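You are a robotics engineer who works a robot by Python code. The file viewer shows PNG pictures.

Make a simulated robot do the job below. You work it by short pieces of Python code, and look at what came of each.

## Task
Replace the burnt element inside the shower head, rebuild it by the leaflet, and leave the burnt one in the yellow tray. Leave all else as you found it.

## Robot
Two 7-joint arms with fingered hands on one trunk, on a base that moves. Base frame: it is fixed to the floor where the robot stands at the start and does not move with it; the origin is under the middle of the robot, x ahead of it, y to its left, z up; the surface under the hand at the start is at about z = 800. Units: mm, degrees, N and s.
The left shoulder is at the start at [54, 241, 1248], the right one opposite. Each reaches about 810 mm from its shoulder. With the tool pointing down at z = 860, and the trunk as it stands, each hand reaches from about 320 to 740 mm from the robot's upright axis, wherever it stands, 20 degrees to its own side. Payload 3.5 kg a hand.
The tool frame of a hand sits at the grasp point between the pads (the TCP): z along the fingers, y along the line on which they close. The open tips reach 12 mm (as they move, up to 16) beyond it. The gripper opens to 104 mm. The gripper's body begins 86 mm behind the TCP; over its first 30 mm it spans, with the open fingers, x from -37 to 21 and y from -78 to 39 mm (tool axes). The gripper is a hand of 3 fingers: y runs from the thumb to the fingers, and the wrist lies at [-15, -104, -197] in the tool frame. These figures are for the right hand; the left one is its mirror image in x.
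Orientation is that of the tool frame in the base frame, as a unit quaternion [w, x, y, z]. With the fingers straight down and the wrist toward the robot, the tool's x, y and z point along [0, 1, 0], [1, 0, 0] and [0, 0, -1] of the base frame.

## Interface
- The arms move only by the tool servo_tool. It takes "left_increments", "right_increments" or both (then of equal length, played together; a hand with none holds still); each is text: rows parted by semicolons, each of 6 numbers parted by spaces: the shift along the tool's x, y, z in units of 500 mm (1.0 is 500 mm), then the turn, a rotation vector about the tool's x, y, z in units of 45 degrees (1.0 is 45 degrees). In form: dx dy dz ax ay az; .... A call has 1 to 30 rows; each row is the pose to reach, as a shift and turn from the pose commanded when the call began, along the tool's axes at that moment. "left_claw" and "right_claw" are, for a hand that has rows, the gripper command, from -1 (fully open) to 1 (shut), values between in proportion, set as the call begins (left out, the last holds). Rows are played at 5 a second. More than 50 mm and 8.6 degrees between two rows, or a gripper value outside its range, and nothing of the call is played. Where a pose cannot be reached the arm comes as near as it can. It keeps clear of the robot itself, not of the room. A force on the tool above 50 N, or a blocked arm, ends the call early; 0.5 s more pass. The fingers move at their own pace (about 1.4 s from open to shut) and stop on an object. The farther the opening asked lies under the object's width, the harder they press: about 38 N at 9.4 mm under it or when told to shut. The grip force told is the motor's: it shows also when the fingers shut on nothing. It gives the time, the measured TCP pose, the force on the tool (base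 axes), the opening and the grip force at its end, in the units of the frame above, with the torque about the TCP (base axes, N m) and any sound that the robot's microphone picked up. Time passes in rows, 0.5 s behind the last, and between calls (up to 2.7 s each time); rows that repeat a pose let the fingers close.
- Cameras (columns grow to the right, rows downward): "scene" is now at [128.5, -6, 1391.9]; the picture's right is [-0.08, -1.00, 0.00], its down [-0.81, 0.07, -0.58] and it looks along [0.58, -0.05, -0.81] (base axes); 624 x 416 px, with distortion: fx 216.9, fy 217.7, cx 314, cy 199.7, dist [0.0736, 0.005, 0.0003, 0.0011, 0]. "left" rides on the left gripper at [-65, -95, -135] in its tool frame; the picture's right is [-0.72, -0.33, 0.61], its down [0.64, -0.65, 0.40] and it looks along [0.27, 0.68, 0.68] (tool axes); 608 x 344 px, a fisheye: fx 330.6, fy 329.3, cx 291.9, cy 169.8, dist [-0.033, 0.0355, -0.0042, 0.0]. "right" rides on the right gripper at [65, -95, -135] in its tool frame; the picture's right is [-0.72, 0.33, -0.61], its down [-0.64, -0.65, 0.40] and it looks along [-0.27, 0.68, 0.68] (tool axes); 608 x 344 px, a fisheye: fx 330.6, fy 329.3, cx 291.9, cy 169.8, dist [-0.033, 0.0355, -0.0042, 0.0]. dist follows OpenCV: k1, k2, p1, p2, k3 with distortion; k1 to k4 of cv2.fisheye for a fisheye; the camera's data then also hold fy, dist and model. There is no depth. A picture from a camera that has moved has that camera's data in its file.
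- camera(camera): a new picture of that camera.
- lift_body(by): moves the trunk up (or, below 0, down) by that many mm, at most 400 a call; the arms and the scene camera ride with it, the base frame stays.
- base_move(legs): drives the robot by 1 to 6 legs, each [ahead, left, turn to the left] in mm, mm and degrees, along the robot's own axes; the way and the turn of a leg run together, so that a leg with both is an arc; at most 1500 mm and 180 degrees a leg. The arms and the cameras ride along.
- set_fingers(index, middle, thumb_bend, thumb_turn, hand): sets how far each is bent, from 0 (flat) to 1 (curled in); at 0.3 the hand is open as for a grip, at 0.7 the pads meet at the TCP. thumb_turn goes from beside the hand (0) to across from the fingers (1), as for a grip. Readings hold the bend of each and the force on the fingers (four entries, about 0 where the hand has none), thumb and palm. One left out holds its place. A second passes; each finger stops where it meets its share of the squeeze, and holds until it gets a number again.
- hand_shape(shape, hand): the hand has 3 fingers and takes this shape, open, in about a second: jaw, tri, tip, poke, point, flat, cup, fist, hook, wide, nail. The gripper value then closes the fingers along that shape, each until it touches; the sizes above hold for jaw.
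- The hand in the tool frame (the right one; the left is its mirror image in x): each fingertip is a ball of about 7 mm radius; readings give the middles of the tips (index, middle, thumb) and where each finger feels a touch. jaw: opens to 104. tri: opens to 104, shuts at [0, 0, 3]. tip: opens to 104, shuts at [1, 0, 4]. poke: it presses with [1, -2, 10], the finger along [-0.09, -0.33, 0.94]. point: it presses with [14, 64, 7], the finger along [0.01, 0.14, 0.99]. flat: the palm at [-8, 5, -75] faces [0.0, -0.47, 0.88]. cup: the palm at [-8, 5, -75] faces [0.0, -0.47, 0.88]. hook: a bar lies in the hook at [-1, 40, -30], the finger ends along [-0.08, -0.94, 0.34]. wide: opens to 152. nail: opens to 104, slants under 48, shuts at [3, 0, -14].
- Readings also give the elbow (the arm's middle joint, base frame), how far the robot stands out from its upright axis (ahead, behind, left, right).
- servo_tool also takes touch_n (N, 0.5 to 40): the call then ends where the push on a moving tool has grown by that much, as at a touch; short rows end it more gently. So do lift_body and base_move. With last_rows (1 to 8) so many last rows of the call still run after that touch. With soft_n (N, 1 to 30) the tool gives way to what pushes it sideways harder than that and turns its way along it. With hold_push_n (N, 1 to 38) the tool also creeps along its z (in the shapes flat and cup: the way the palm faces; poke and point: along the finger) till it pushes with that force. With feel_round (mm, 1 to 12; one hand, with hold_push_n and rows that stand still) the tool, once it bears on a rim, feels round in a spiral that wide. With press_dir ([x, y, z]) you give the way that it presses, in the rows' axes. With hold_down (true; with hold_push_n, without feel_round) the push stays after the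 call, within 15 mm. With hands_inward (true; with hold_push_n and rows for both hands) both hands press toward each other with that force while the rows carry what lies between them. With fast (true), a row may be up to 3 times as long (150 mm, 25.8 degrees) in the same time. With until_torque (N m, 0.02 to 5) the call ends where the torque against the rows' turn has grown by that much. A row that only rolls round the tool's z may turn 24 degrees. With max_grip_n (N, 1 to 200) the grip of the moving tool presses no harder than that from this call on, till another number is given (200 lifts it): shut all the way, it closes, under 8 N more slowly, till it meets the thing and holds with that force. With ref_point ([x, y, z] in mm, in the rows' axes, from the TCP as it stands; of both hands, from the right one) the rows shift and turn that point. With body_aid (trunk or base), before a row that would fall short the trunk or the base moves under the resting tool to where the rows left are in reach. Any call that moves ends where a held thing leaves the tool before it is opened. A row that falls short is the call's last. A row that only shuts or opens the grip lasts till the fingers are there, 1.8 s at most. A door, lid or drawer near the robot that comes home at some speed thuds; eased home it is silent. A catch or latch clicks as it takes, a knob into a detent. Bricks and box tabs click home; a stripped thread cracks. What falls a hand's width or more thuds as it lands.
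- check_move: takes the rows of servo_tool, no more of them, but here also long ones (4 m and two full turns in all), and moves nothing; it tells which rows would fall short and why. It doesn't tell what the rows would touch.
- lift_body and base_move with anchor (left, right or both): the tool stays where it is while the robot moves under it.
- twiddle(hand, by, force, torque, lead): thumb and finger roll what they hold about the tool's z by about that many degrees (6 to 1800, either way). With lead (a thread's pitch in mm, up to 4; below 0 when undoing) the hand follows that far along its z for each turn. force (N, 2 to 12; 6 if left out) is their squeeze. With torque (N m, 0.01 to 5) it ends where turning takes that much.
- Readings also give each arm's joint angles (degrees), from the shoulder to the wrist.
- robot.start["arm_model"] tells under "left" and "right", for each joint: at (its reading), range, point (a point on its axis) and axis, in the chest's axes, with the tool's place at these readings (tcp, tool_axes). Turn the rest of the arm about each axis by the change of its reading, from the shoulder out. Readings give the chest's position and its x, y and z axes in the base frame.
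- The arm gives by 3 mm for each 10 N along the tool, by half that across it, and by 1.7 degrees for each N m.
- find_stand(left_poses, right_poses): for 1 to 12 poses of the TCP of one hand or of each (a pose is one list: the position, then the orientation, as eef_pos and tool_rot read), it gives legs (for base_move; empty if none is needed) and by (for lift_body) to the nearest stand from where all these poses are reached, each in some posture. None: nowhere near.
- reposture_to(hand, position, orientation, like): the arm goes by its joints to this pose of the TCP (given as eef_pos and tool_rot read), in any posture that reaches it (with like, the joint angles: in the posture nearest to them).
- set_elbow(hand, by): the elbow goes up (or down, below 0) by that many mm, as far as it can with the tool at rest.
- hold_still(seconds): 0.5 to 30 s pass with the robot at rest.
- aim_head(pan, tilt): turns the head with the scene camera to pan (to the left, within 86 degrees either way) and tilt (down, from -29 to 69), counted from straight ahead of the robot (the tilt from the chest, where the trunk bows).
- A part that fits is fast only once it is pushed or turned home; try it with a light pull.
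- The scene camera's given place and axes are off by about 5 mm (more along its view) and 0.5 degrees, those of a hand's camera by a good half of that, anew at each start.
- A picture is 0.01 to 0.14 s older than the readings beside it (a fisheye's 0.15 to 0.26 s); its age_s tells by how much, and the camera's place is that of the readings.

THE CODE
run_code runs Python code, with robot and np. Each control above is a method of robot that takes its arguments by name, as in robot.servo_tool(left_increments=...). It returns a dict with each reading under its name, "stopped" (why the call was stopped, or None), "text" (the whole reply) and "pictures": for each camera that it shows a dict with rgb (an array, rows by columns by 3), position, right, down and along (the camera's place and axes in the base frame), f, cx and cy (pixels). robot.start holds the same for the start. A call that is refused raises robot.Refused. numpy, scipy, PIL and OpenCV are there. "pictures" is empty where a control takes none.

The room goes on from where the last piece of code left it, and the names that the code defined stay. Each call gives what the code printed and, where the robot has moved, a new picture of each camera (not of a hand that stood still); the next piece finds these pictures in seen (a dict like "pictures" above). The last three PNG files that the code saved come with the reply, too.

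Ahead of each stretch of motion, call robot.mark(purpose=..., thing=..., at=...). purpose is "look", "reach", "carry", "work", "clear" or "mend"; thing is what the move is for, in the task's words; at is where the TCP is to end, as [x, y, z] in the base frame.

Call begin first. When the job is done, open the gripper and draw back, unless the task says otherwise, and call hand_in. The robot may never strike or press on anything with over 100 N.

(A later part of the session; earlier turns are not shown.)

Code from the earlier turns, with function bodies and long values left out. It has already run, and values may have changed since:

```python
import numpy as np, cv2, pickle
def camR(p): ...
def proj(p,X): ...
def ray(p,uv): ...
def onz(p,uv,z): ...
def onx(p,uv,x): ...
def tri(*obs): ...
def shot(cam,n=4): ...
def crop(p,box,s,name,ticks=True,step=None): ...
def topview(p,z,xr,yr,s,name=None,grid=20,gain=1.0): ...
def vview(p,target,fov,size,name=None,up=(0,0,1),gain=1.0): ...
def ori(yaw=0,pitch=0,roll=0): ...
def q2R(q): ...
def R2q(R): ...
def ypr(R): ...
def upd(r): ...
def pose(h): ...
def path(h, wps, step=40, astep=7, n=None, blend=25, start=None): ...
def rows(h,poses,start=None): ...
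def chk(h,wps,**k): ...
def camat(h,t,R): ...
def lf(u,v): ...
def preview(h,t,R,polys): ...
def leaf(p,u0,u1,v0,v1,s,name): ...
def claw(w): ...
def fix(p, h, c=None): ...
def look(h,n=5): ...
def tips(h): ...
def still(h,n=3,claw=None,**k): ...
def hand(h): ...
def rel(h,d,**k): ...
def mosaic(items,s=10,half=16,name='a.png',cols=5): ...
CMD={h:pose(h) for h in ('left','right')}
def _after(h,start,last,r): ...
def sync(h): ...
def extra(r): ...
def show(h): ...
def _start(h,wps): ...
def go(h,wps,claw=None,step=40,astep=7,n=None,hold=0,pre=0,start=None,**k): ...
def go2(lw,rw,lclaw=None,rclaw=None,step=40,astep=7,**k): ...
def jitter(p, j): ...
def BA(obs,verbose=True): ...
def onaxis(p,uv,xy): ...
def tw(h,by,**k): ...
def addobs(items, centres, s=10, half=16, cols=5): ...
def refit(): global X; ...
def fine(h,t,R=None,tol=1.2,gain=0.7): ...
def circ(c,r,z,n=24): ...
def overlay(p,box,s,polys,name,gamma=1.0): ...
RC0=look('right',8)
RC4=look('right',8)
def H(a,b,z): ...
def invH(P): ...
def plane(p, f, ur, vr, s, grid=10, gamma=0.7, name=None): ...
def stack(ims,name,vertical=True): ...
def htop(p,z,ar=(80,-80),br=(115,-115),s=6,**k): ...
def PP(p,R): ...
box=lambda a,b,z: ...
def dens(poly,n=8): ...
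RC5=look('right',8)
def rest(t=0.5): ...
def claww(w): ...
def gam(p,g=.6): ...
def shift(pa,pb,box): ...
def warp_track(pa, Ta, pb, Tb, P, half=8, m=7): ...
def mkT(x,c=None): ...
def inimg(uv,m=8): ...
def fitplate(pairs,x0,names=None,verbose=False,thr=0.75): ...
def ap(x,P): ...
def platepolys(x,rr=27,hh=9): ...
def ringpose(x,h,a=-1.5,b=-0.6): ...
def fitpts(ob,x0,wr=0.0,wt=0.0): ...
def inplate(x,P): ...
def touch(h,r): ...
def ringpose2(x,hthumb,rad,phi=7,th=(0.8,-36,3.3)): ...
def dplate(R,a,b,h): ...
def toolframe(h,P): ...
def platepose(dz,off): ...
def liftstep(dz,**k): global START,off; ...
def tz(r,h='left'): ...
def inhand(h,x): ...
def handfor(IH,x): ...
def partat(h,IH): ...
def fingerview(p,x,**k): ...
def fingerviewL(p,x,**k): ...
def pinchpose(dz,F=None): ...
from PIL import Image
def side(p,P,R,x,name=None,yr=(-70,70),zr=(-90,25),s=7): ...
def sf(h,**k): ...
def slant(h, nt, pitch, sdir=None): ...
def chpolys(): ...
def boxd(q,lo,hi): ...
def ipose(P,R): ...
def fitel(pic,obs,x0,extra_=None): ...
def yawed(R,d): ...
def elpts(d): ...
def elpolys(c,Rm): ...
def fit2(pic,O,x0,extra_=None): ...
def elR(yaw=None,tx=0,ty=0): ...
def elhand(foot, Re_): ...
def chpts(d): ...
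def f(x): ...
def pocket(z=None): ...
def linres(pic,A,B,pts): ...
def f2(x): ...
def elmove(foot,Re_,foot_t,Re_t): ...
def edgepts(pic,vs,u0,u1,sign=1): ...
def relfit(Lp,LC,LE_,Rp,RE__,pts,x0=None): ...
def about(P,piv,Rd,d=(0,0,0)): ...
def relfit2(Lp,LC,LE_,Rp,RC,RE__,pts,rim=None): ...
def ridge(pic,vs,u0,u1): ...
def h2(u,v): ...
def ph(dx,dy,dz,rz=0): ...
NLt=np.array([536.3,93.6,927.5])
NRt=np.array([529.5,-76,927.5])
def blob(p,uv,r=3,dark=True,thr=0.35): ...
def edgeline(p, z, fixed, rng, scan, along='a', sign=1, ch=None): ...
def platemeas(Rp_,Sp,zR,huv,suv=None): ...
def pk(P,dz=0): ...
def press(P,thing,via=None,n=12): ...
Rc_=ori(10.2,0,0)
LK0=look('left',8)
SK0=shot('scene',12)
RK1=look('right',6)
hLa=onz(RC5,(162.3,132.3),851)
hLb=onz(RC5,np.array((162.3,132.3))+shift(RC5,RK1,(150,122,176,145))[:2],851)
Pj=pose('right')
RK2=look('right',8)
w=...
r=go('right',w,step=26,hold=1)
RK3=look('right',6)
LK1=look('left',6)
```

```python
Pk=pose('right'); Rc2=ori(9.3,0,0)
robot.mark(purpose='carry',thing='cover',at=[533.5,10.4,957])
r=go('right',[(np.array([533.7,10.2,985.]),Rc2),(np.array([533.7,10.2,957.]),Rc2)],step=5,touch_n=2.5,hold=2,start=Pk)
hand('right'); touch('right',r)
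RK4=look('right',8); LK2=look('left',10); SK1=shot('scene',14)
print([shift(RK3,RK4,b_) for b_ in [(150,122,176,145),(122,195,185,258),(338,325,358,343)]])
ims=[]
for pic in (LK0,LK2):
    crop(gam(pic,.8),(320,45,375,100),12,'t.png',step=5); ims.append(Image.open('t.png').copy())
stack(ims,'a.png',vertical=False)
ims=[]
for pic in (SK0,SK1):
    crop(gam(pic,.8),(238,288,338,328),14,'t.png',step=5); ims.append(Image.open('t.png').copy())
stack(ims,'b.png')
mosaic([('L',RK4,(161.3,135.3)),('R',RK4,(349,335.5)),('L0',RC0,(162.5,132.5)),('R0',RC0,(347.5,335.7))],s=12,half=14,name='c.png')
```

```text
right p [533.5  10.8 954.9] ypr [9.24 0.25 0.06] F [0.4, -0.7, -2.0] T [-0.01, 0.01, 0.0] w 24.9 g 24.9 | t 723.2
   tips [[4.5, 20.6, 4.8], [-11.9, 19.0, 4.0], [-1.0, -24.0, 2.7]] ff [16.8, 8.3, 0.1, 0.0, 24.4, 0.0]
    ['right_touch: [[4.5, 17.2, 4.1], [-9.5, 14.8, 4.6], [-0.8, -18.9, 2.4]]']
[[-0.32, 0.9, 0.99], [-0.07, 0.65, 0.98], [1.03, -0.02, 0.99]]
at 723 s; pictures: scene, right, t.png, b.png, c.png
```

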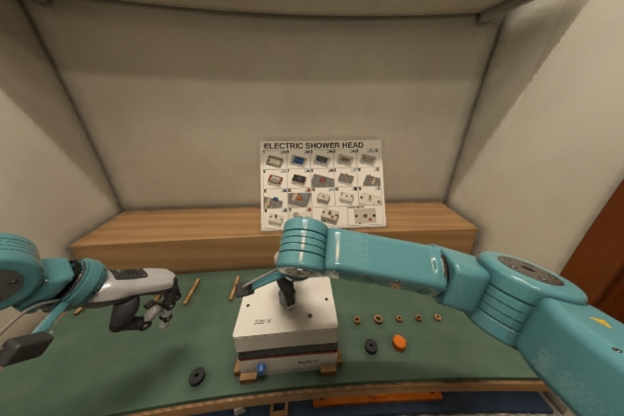

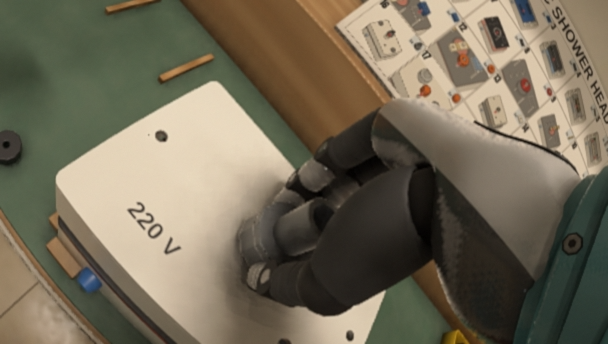

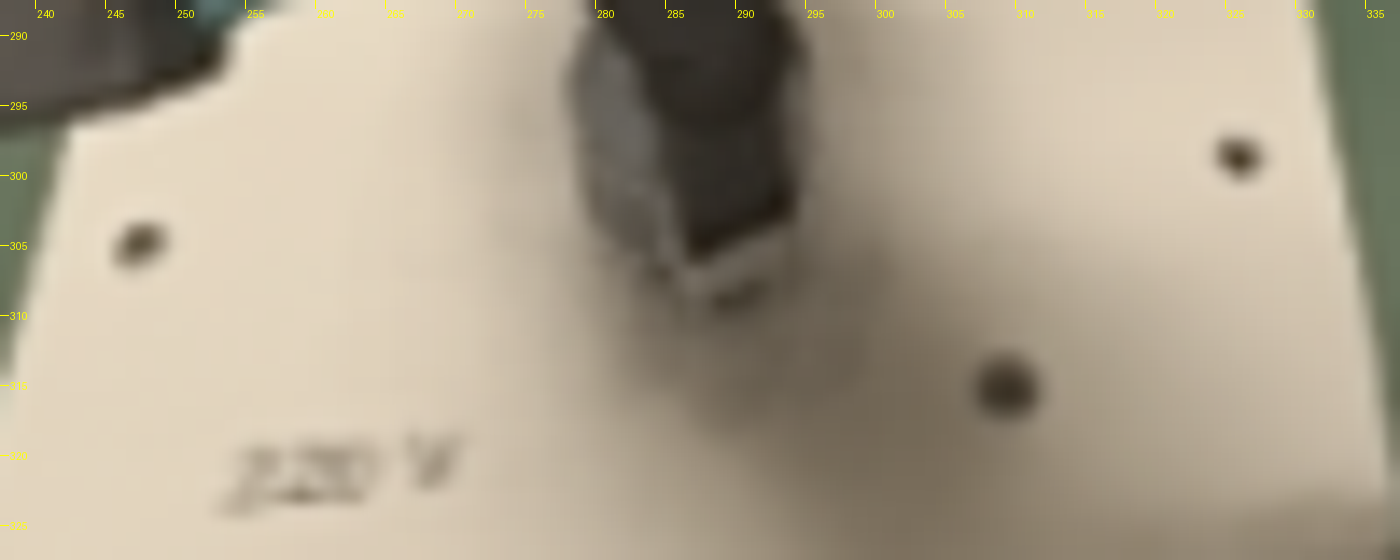

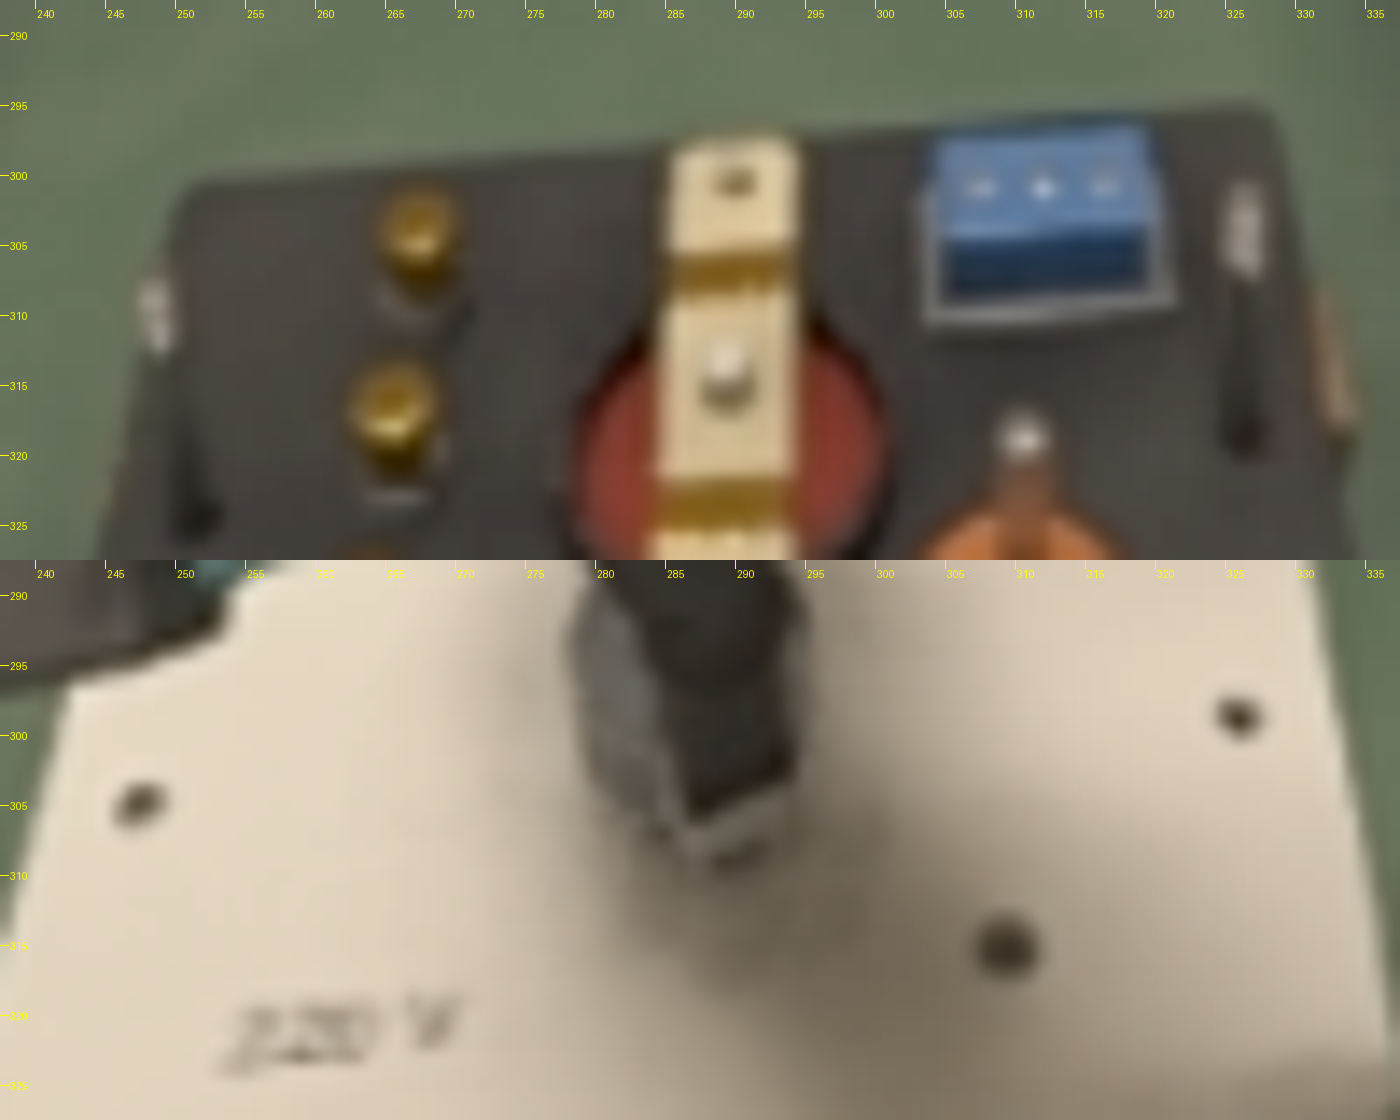

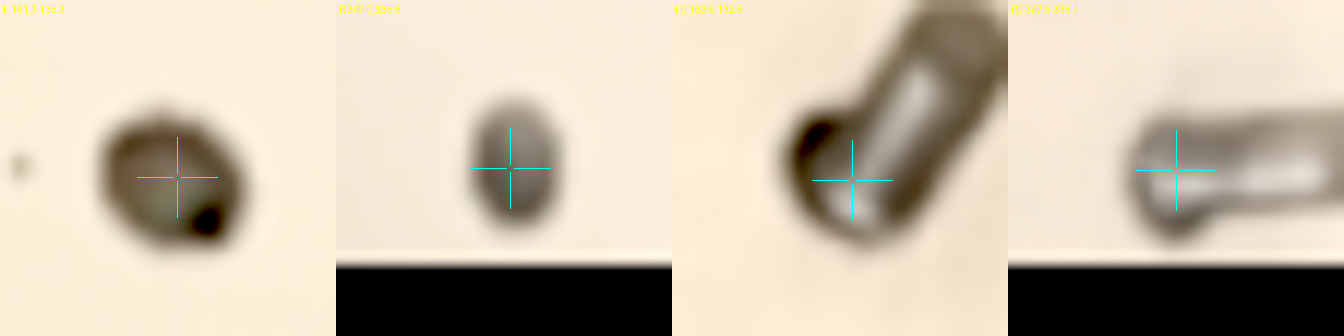

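```python
import inspect
print(pose('right'), CMD)
from PIL import Image
Image.fromarray(RK4['rgb']).resize((1216,688)).save('a.png')
Image.fromarray(LK2['rgb']).resize((1216,688)).save('b.png')
Image.fromarray(SK1['rgb']).resize((1248,832)).save('c.png')
```

```text
(array([533.5,  10.8, 954.9]), array([[-0.16,  0.99,  0.  ],
       [ 0.99,  0.16,  0.  ],
       [ 0.  ,  0.  , -1.  ]])) {'left': (array([495.69, 234.55, 960.6 ]), array([[ 0.67,  0.74, -0.  ],
       [ 0.74, -0.67, -0.  ],
       [-0.  ,  0.  , -1.  ]])), 'right': (array([532.96,  10.46, 955.92]), array([[-0.16,  0.99,  0.  ],
       [ 0.99,  0.16, -0.  ],
       [-0.  ,  0.  , -1.  ]]))}
at 723 s; pictures: a.png, b.png, c.png
```

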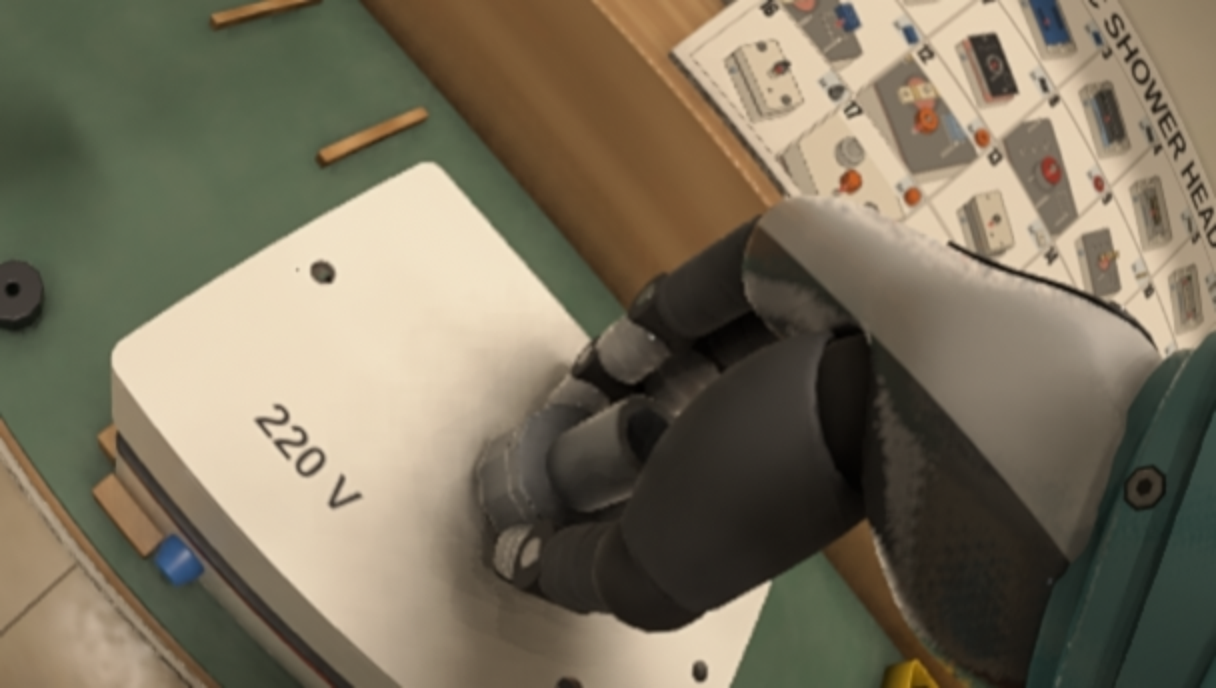

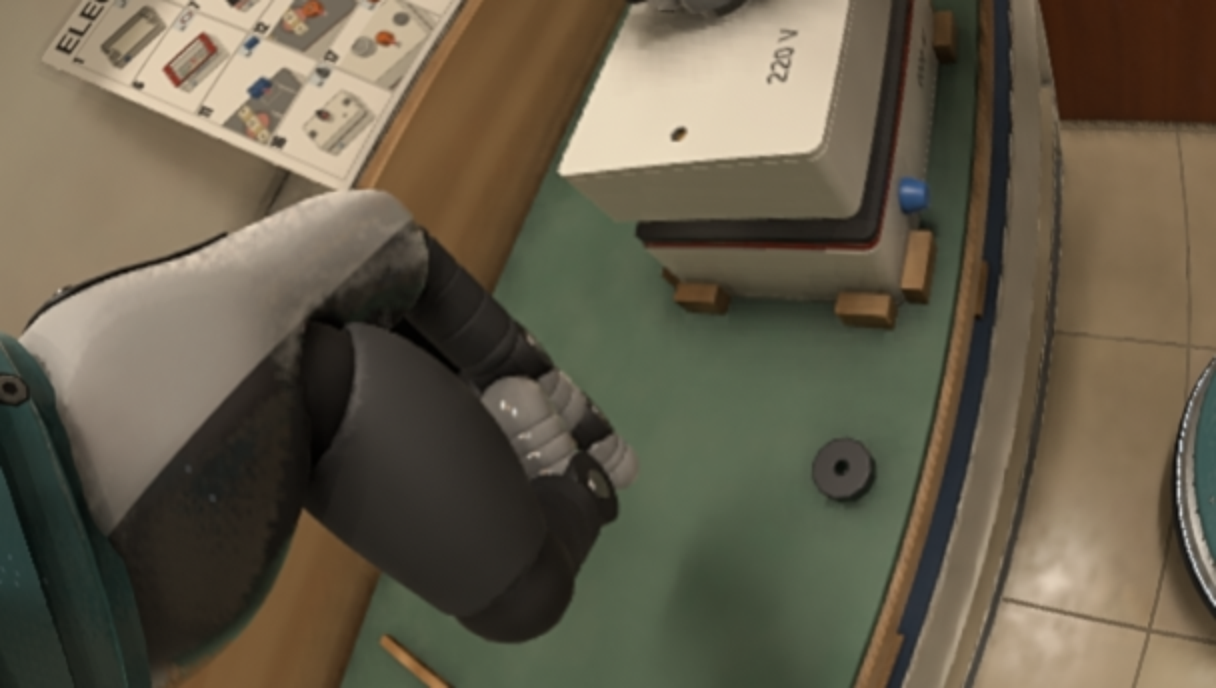

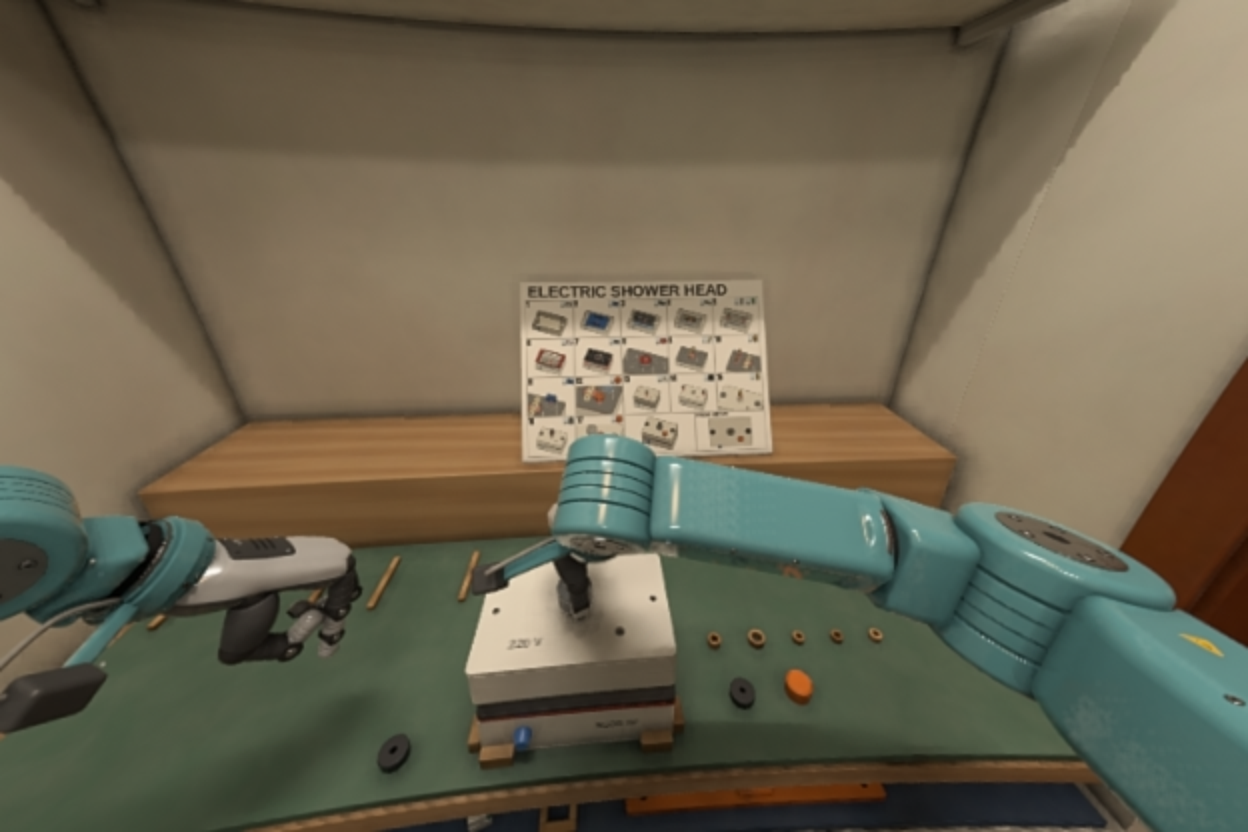

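```python
LK3=look('left',10); RK5=look('right',10)
print(LK0['position'],LK3['position'])
box=(320,50,370,90)
crop(gam(LK0,.8),box,12,'a1.png',step=5); crop(gam(LK3,.8),box,12,'a2.png',step=5)
A=Image.open('a1.png');B=Image.open('a2.png')
M=Image.new('RGB',(A.width*2,A.height)); M.paste(A,(0,0)); M.paste(B,(A.width,0)); M.save('a.png')
crop(gam(RK5,.6),(140,118,182,152),20,'b.png',step=5)
crop(gam(RK5,.6),(270,315,370,344),12,'c.png',step=5)
print(shift(LK0,LK3,(400,210,450,260)))
for P in (NLt,): print(proj(LK0,P),proj(LK3,P),proj(RK5,P))
print(proj(RK5,NRt))
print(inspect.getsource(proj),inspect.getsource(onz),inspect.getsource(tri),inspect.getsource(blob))
```

```text
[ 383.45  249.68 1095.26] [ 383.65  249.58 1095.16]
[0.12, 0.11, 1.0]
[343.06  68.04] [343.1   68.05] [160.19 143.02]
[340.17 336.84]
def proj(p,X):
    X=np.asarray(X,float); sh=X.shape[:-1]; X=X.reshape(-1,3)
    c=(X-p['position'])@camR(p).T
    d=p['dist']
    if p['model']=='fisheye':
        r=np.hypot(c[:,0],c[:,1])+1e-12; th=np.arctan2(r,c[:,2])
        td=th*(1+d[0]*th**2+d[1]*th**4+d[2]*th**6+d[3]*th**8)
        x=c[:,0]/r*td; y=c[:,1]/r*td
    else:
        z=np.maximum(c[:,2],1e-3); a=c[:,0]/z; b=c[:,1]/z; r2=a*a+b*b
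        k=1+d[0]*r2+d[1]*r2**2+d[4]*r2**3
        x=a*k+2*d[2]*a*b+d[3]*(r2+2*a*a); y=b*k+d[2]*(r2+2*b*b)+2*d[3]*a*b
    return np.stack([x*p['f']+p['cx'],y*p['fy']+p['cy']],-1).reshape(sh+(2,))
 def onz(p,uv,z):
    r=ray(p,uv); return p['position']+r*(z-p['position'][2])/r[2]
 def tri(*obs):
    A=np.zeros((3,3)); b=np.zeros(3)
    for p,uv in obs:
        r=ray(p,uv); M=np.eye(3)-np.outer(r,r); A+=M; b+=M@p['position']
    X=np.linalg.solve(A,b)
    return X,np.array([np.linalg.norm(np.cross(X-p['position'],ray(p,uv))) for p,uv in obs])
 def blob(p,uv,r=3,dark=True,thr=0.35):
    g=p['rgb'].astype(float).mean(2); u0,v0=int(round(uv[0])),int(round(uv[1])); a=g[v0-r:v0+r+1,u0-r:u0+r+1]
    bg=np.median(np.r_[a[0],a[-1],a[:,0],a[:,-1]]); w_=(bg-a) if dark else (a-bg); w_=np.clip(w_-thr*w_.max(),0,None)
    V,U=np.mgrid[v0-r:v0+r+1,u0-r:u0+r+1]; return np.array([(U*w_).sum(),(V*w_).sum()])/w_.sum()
at 723 s; pictures: a.png, b.png, c.png
```

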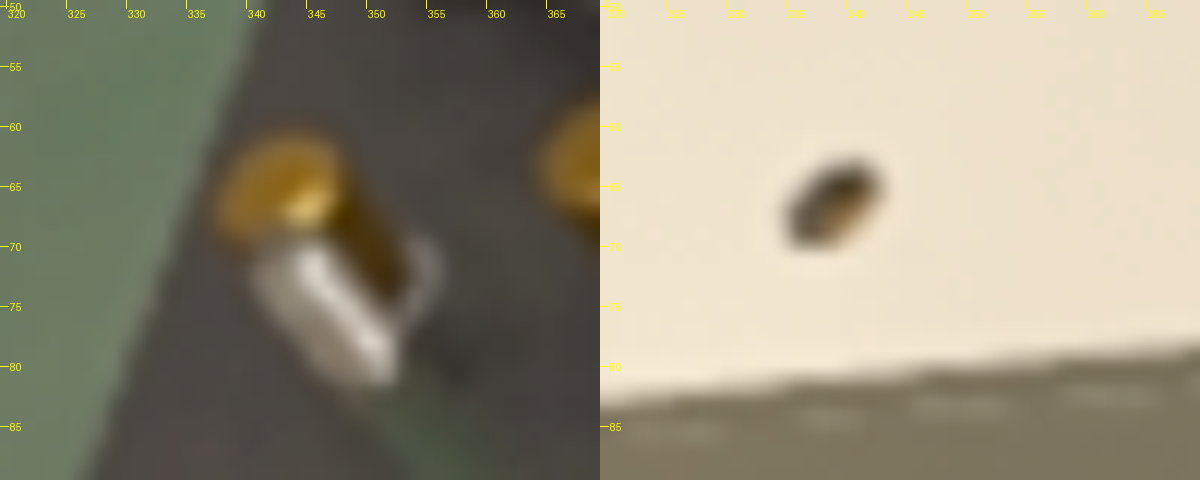

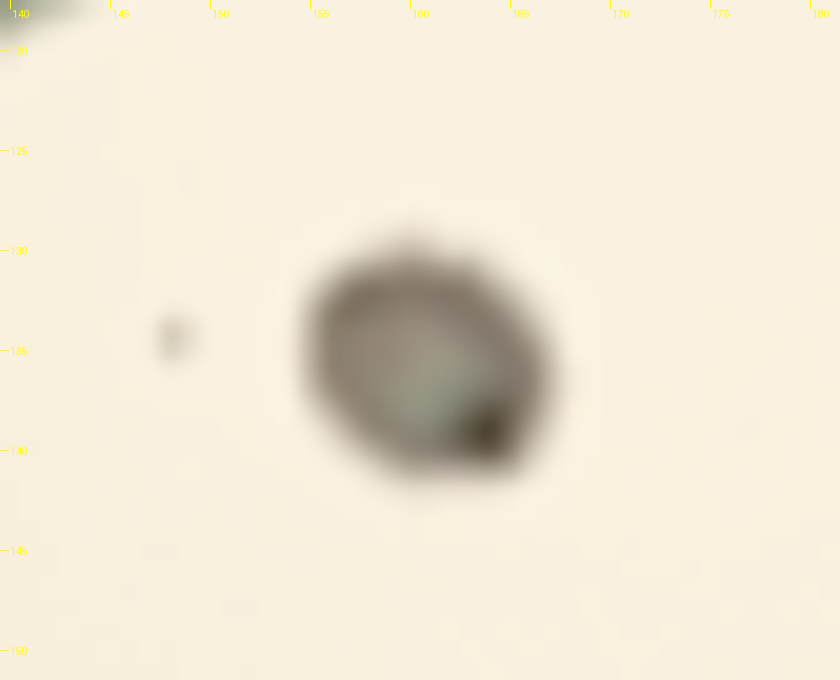

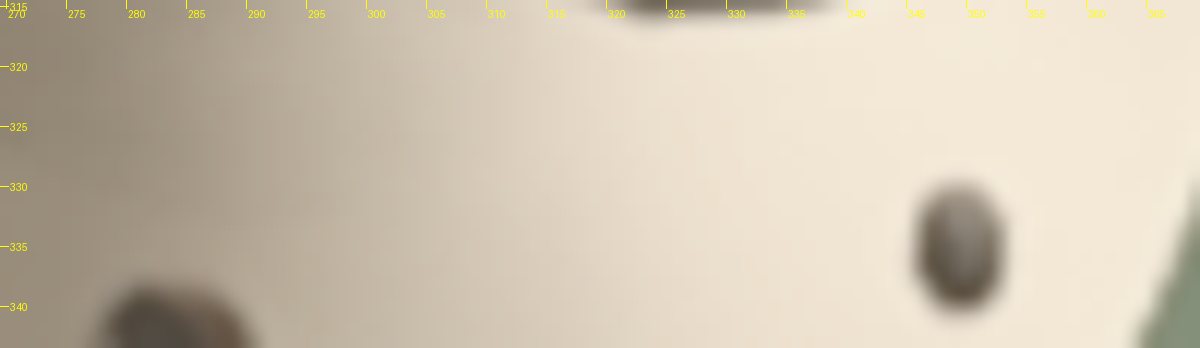

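```python
hL=blob(LK3,(339,66.5),7); hLr=blob(RK5,(161,135.5),9); hRr=blob(RK5,(349.5,335.3),8)
print(hL,hLr,hRr)
hL=np.array([339,66.6]); hLr=np.array([160.9,135.6])
print('hole L tri',tri((LK3,hL),(RK5,hLr)))
print('stud L by left cam',onz(LK0,(343.8,70.8),927.5), onz(LK0,(343.8,70.8),926))
for z in (930,931,932,933,934): print(z,onz(LK3,hL,z),onz(RK5,hLr,z),onz(RK5,hRr,z), np.linalg.norm(onz(RK5,hLr,z)-onz(RK5,hRr,z)))
print(RK5['position'])
```

```text
[338.86  66.48] [161.11 135.91] [349.36 335.82]
hole L tri (array([536.68,  95.85, 932.42]), array([0.09, 0.09]))
stud L by left cam [534.58  96.82 927.5 ] [535.94  95.45 926.  ]
930 [538.84  93.6  930.  ] [538.41  96.43 930.  ] [533.46 -81.2  930.  ] 177.69573411853113
931 [537.9   94.54 931.  ] [537.74  96.2  931.  ] [532.82 -80.31 931.  ] 176.5775304165581
932 [536.96  95.49 932.  ] [537.07  95.97 932.  ] [532.19 -79.42 932.  ] 175.45932671458507
933 [536.02  96.43 933.  ] [536.4   95.75 933.  ] [531.55 -78.53 933.  ] 174.34112301261206
934 [535.08  97.37 934.  ] [535.73  95.52 934.  ] [530.91 -77.64 934.  ] 173.2229193106391
[ 432.02   60.12 1088.91]
at 723 s; pictures: none, as the robot has not moved
```

```python
robot.mark(purpose='carry',thing='cover of the shower head',at=[533,10,935])
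C=CMD['right']
Rc3=yawed(C[1],-0.8)
p0=C[0]+np.array([-0.3,-0.8,0])
r=go('right',[(p0+[0,0,-1],Rc3),(p0+[0,0,-8],Rc3)],step=2,hold=2,start=C,touch_n=2.5)
print(r['text'][:700])
RK6=look('right',6); LK4=look('left',6)
crop(gam(LK4,.8),(320,50,370,90),12,'a.png',step=5)
crop(gam(RK6,.6),(140,118,182,152),20,'b.png',step=5)
crop(gam(RK6,.6),(270,315,370,344),12,'c.png',step=5)
```

```text
right p [533.7   8.7 947.9] ypr [ 8.44  0.16 -0.01] F [1.0, 0.1, -1.6] T [-0.04, -0.02, -0.01] w 24.9 g 25.1 | t 725.0
clock: 725.0
left_eef_pos: [497.6, 233.4, 961.8]
left_tool_rot: [0.001, 0.913, 0.408, -0.001]
left_contact_force: [0.4, -0.1, 0.4]
left_mean force: [-0.19, 0.22, -0.24]
left_ft_torque: [-0.01, 0.02, 0.06]
left_gripper_width: 0.0
left_grip_force: 0.1
left_shape: poke
left_bend: [0.71, 0.93, 1.0, 1.0]
left_finger forces: [0.0, 0.0, 0.0, 0.0, 0.0, 0.0]
left_fingertips: [[-2.3, 0.6, 3.6], [8.8, -4.2, -47.1], [-6.1, -2.8, -41.1]]
left_joint angles: [61.4, 58.0, -39.3, 116.4, 75.7, -76.0, 5.1]
left_elbow: [232.3, 485.4, 1055.3]
right_eef_pos: [533.7, 8.7, 947.9]
right_tool_rot: [0.001, 0.653, 0.757, 0.001]
right_contact_force: [1.0, 0.1, -1.6]
right_mean force: [0.47, -0.26, -2.14]
right_ft_torque
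at 725 s; pictures: scene, right, a.png, b.png, c.png
```

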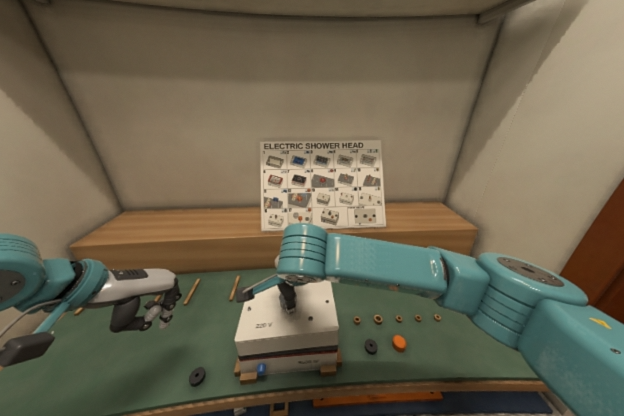

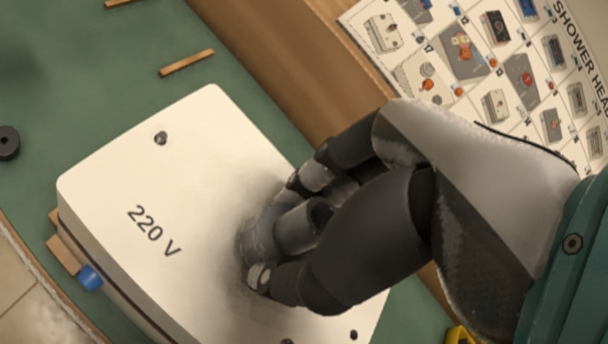

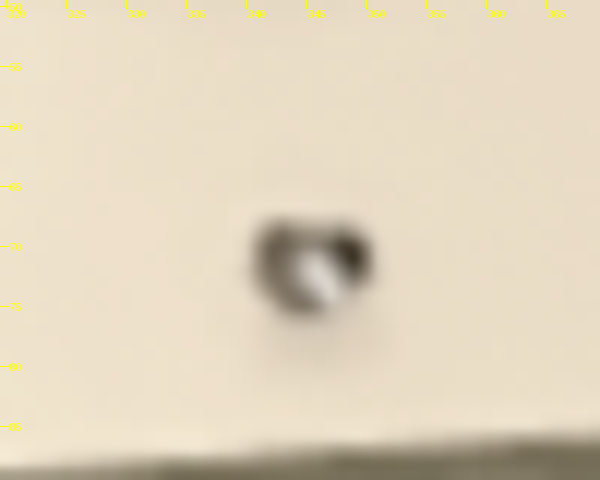

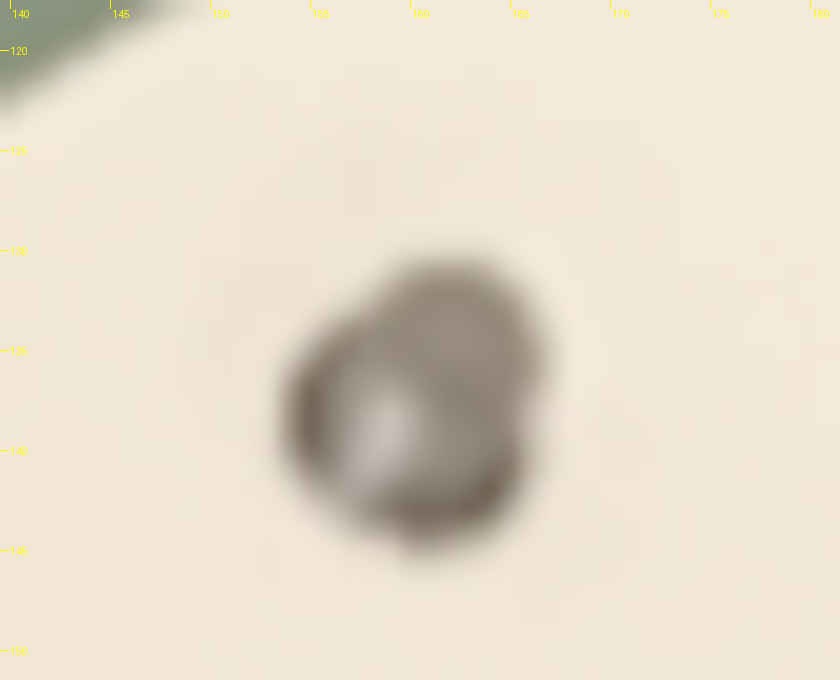

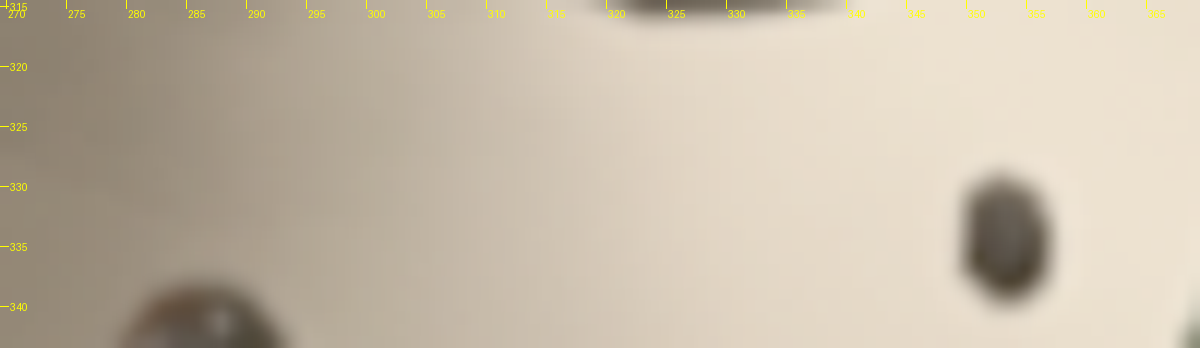

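```python
SK2=shot('scene',16)
print(SK0['position'],SK1['position'],SK2['position'])
print(shift(SK0,SK2,(345,308,445,358)),shift(SK1,SK2,(345,308,445,358)))
for n,uv in (('L',(248,307)),('R',(326,300.5)),('S',(310,317))):
    print(n,blob(SK2,uv,3))
box=(300,290,340,326)
crop(gam(SK0,.7),box,14,'a1.png',step=5); crop(gam(SK2,.9),box,14,'a2.png',step=5)
A=Image.open('a1.png');B=Image.open('a2.png')
M=Image.new('RGB',(A.width*2,A.height)); M.paste(A,(0,0)); M.paste(B,(A.width,0)); M.save('a.png')
X=onz(RK6,(353.3,334.3),930)
print(X,proj(RK6,X+[0,0,1])-proj(RK6,X),proj(RK6,X+[1,0,0])-proj(RK6,X),proj(RK6,X+[0,1,0])-proj(RK6,X))
X=onz(RK6,(159.7,138.5),928)
print(X,proj(RK6,X+[0,0,1])-proj(RK6,X),proj(RK6,X+[1,0,0])-proj(RK6,X),proj(RK6,X+[0,1,0])-proj(RK6,X))
Image.fromarray(RK6['rgb']).resize((1216,688)).save('b.png')
Image.fromarray(LK4['rgb']).resize((1216,688)).save('c.png')
hand('right')
```

```text
[ 186.8  -10.  1334.4] [ 186.8  -10.  1334.8] [ 186.3   -9.9 1336.1]
[-0.15, 0.2, 0.65] [-0.14, 0.15, 0.99]
L [248.9  308.24]
R [326.84 301.09]
S [309.89 318.1 ]
[530.44 -78.94 930.  ] [ 1.13 -0.11] [ 0.5  -1.22] [-0.88 -0.75]
[533.94  92.22 928.  ] [ 0.55 -0.87] [ 1.2  -0.89] [-1.15 -1.31]
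   tips [[4.5, 20.6, 4.8], [-11.9, 19.0, 4.0], [-1.0, -24.0, 2.7]] ff [16.9, 8.8, 0.1, 0.0, 24.3, 0.0]
at 725 s; pictures: a.png, b.png, c.png
```

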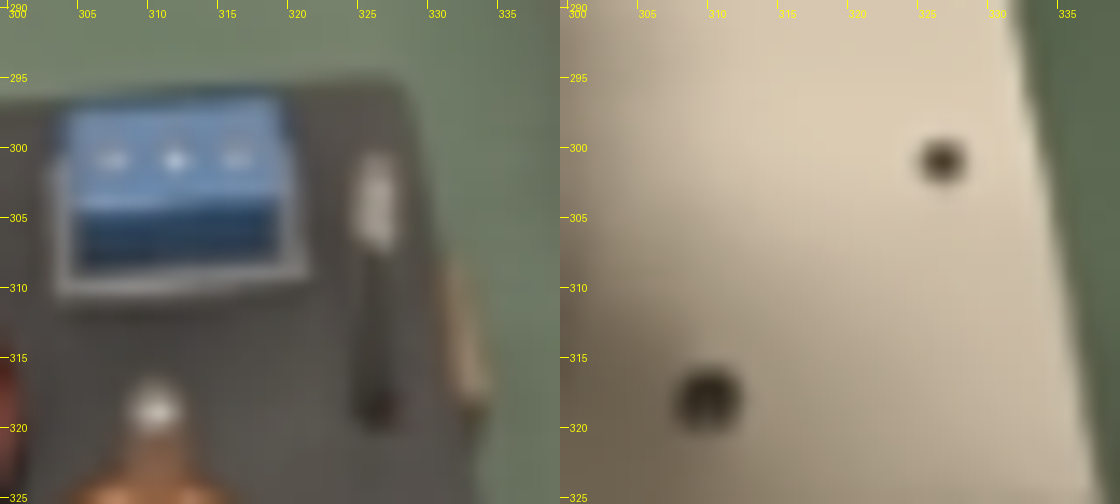

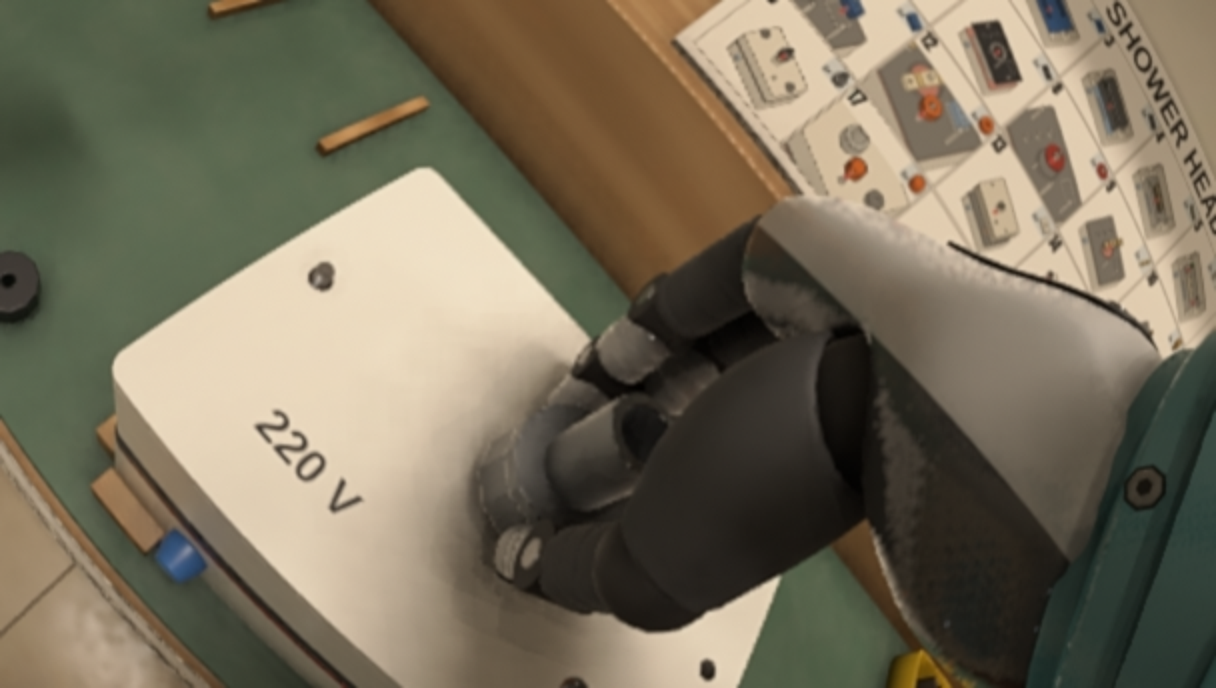

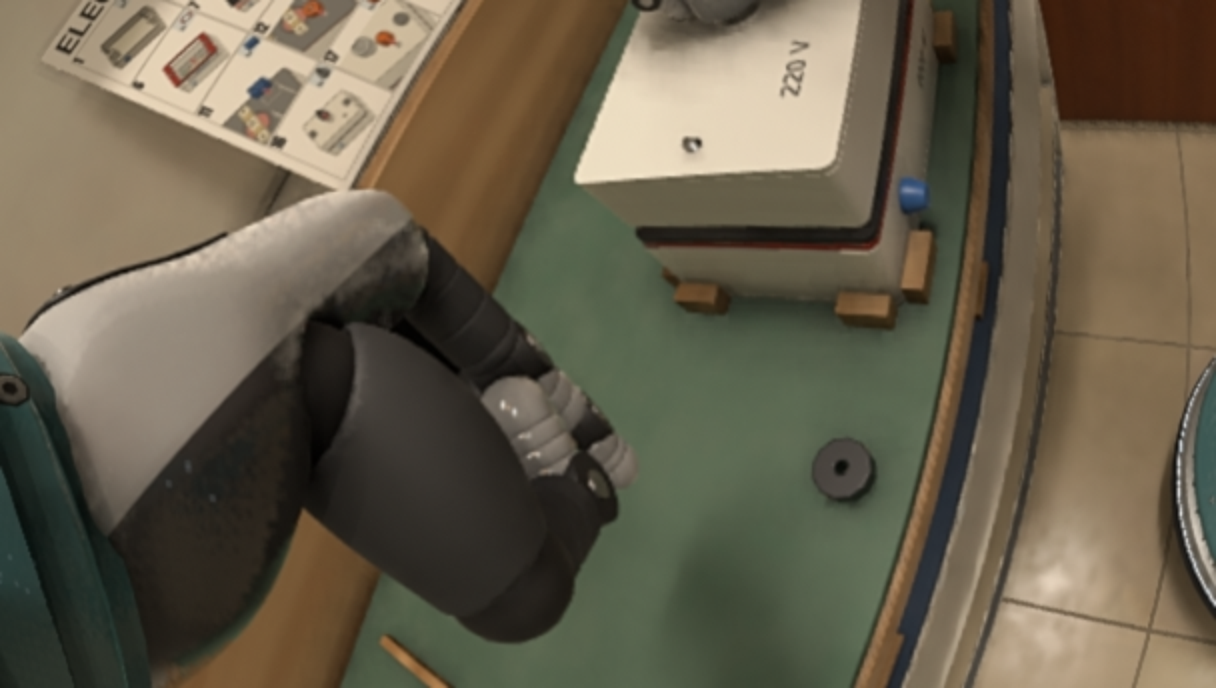

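```python
box=(225,270,350,385)
crop(SK0,box,6,'a1.png',step=10); crop(SK2,box,6,'a2.png',step=10)
A=Image.open('a1.png');B=Image.open('a2.png')
M=Image.new('RGB',(A.width*2,A.height)); M.paste(A,(0,0)); M.paste(B,(A.width,0)); M.save('a.png')
crop(gam(LK4,.8),(270,0,490,170),5,'b.png',step=10)
crop(gam(LK0,.8),(270,0,490,170),5,'c.png',step=10)
```

```text
at 725 s; pictures: a.png, b.png, c.png
```

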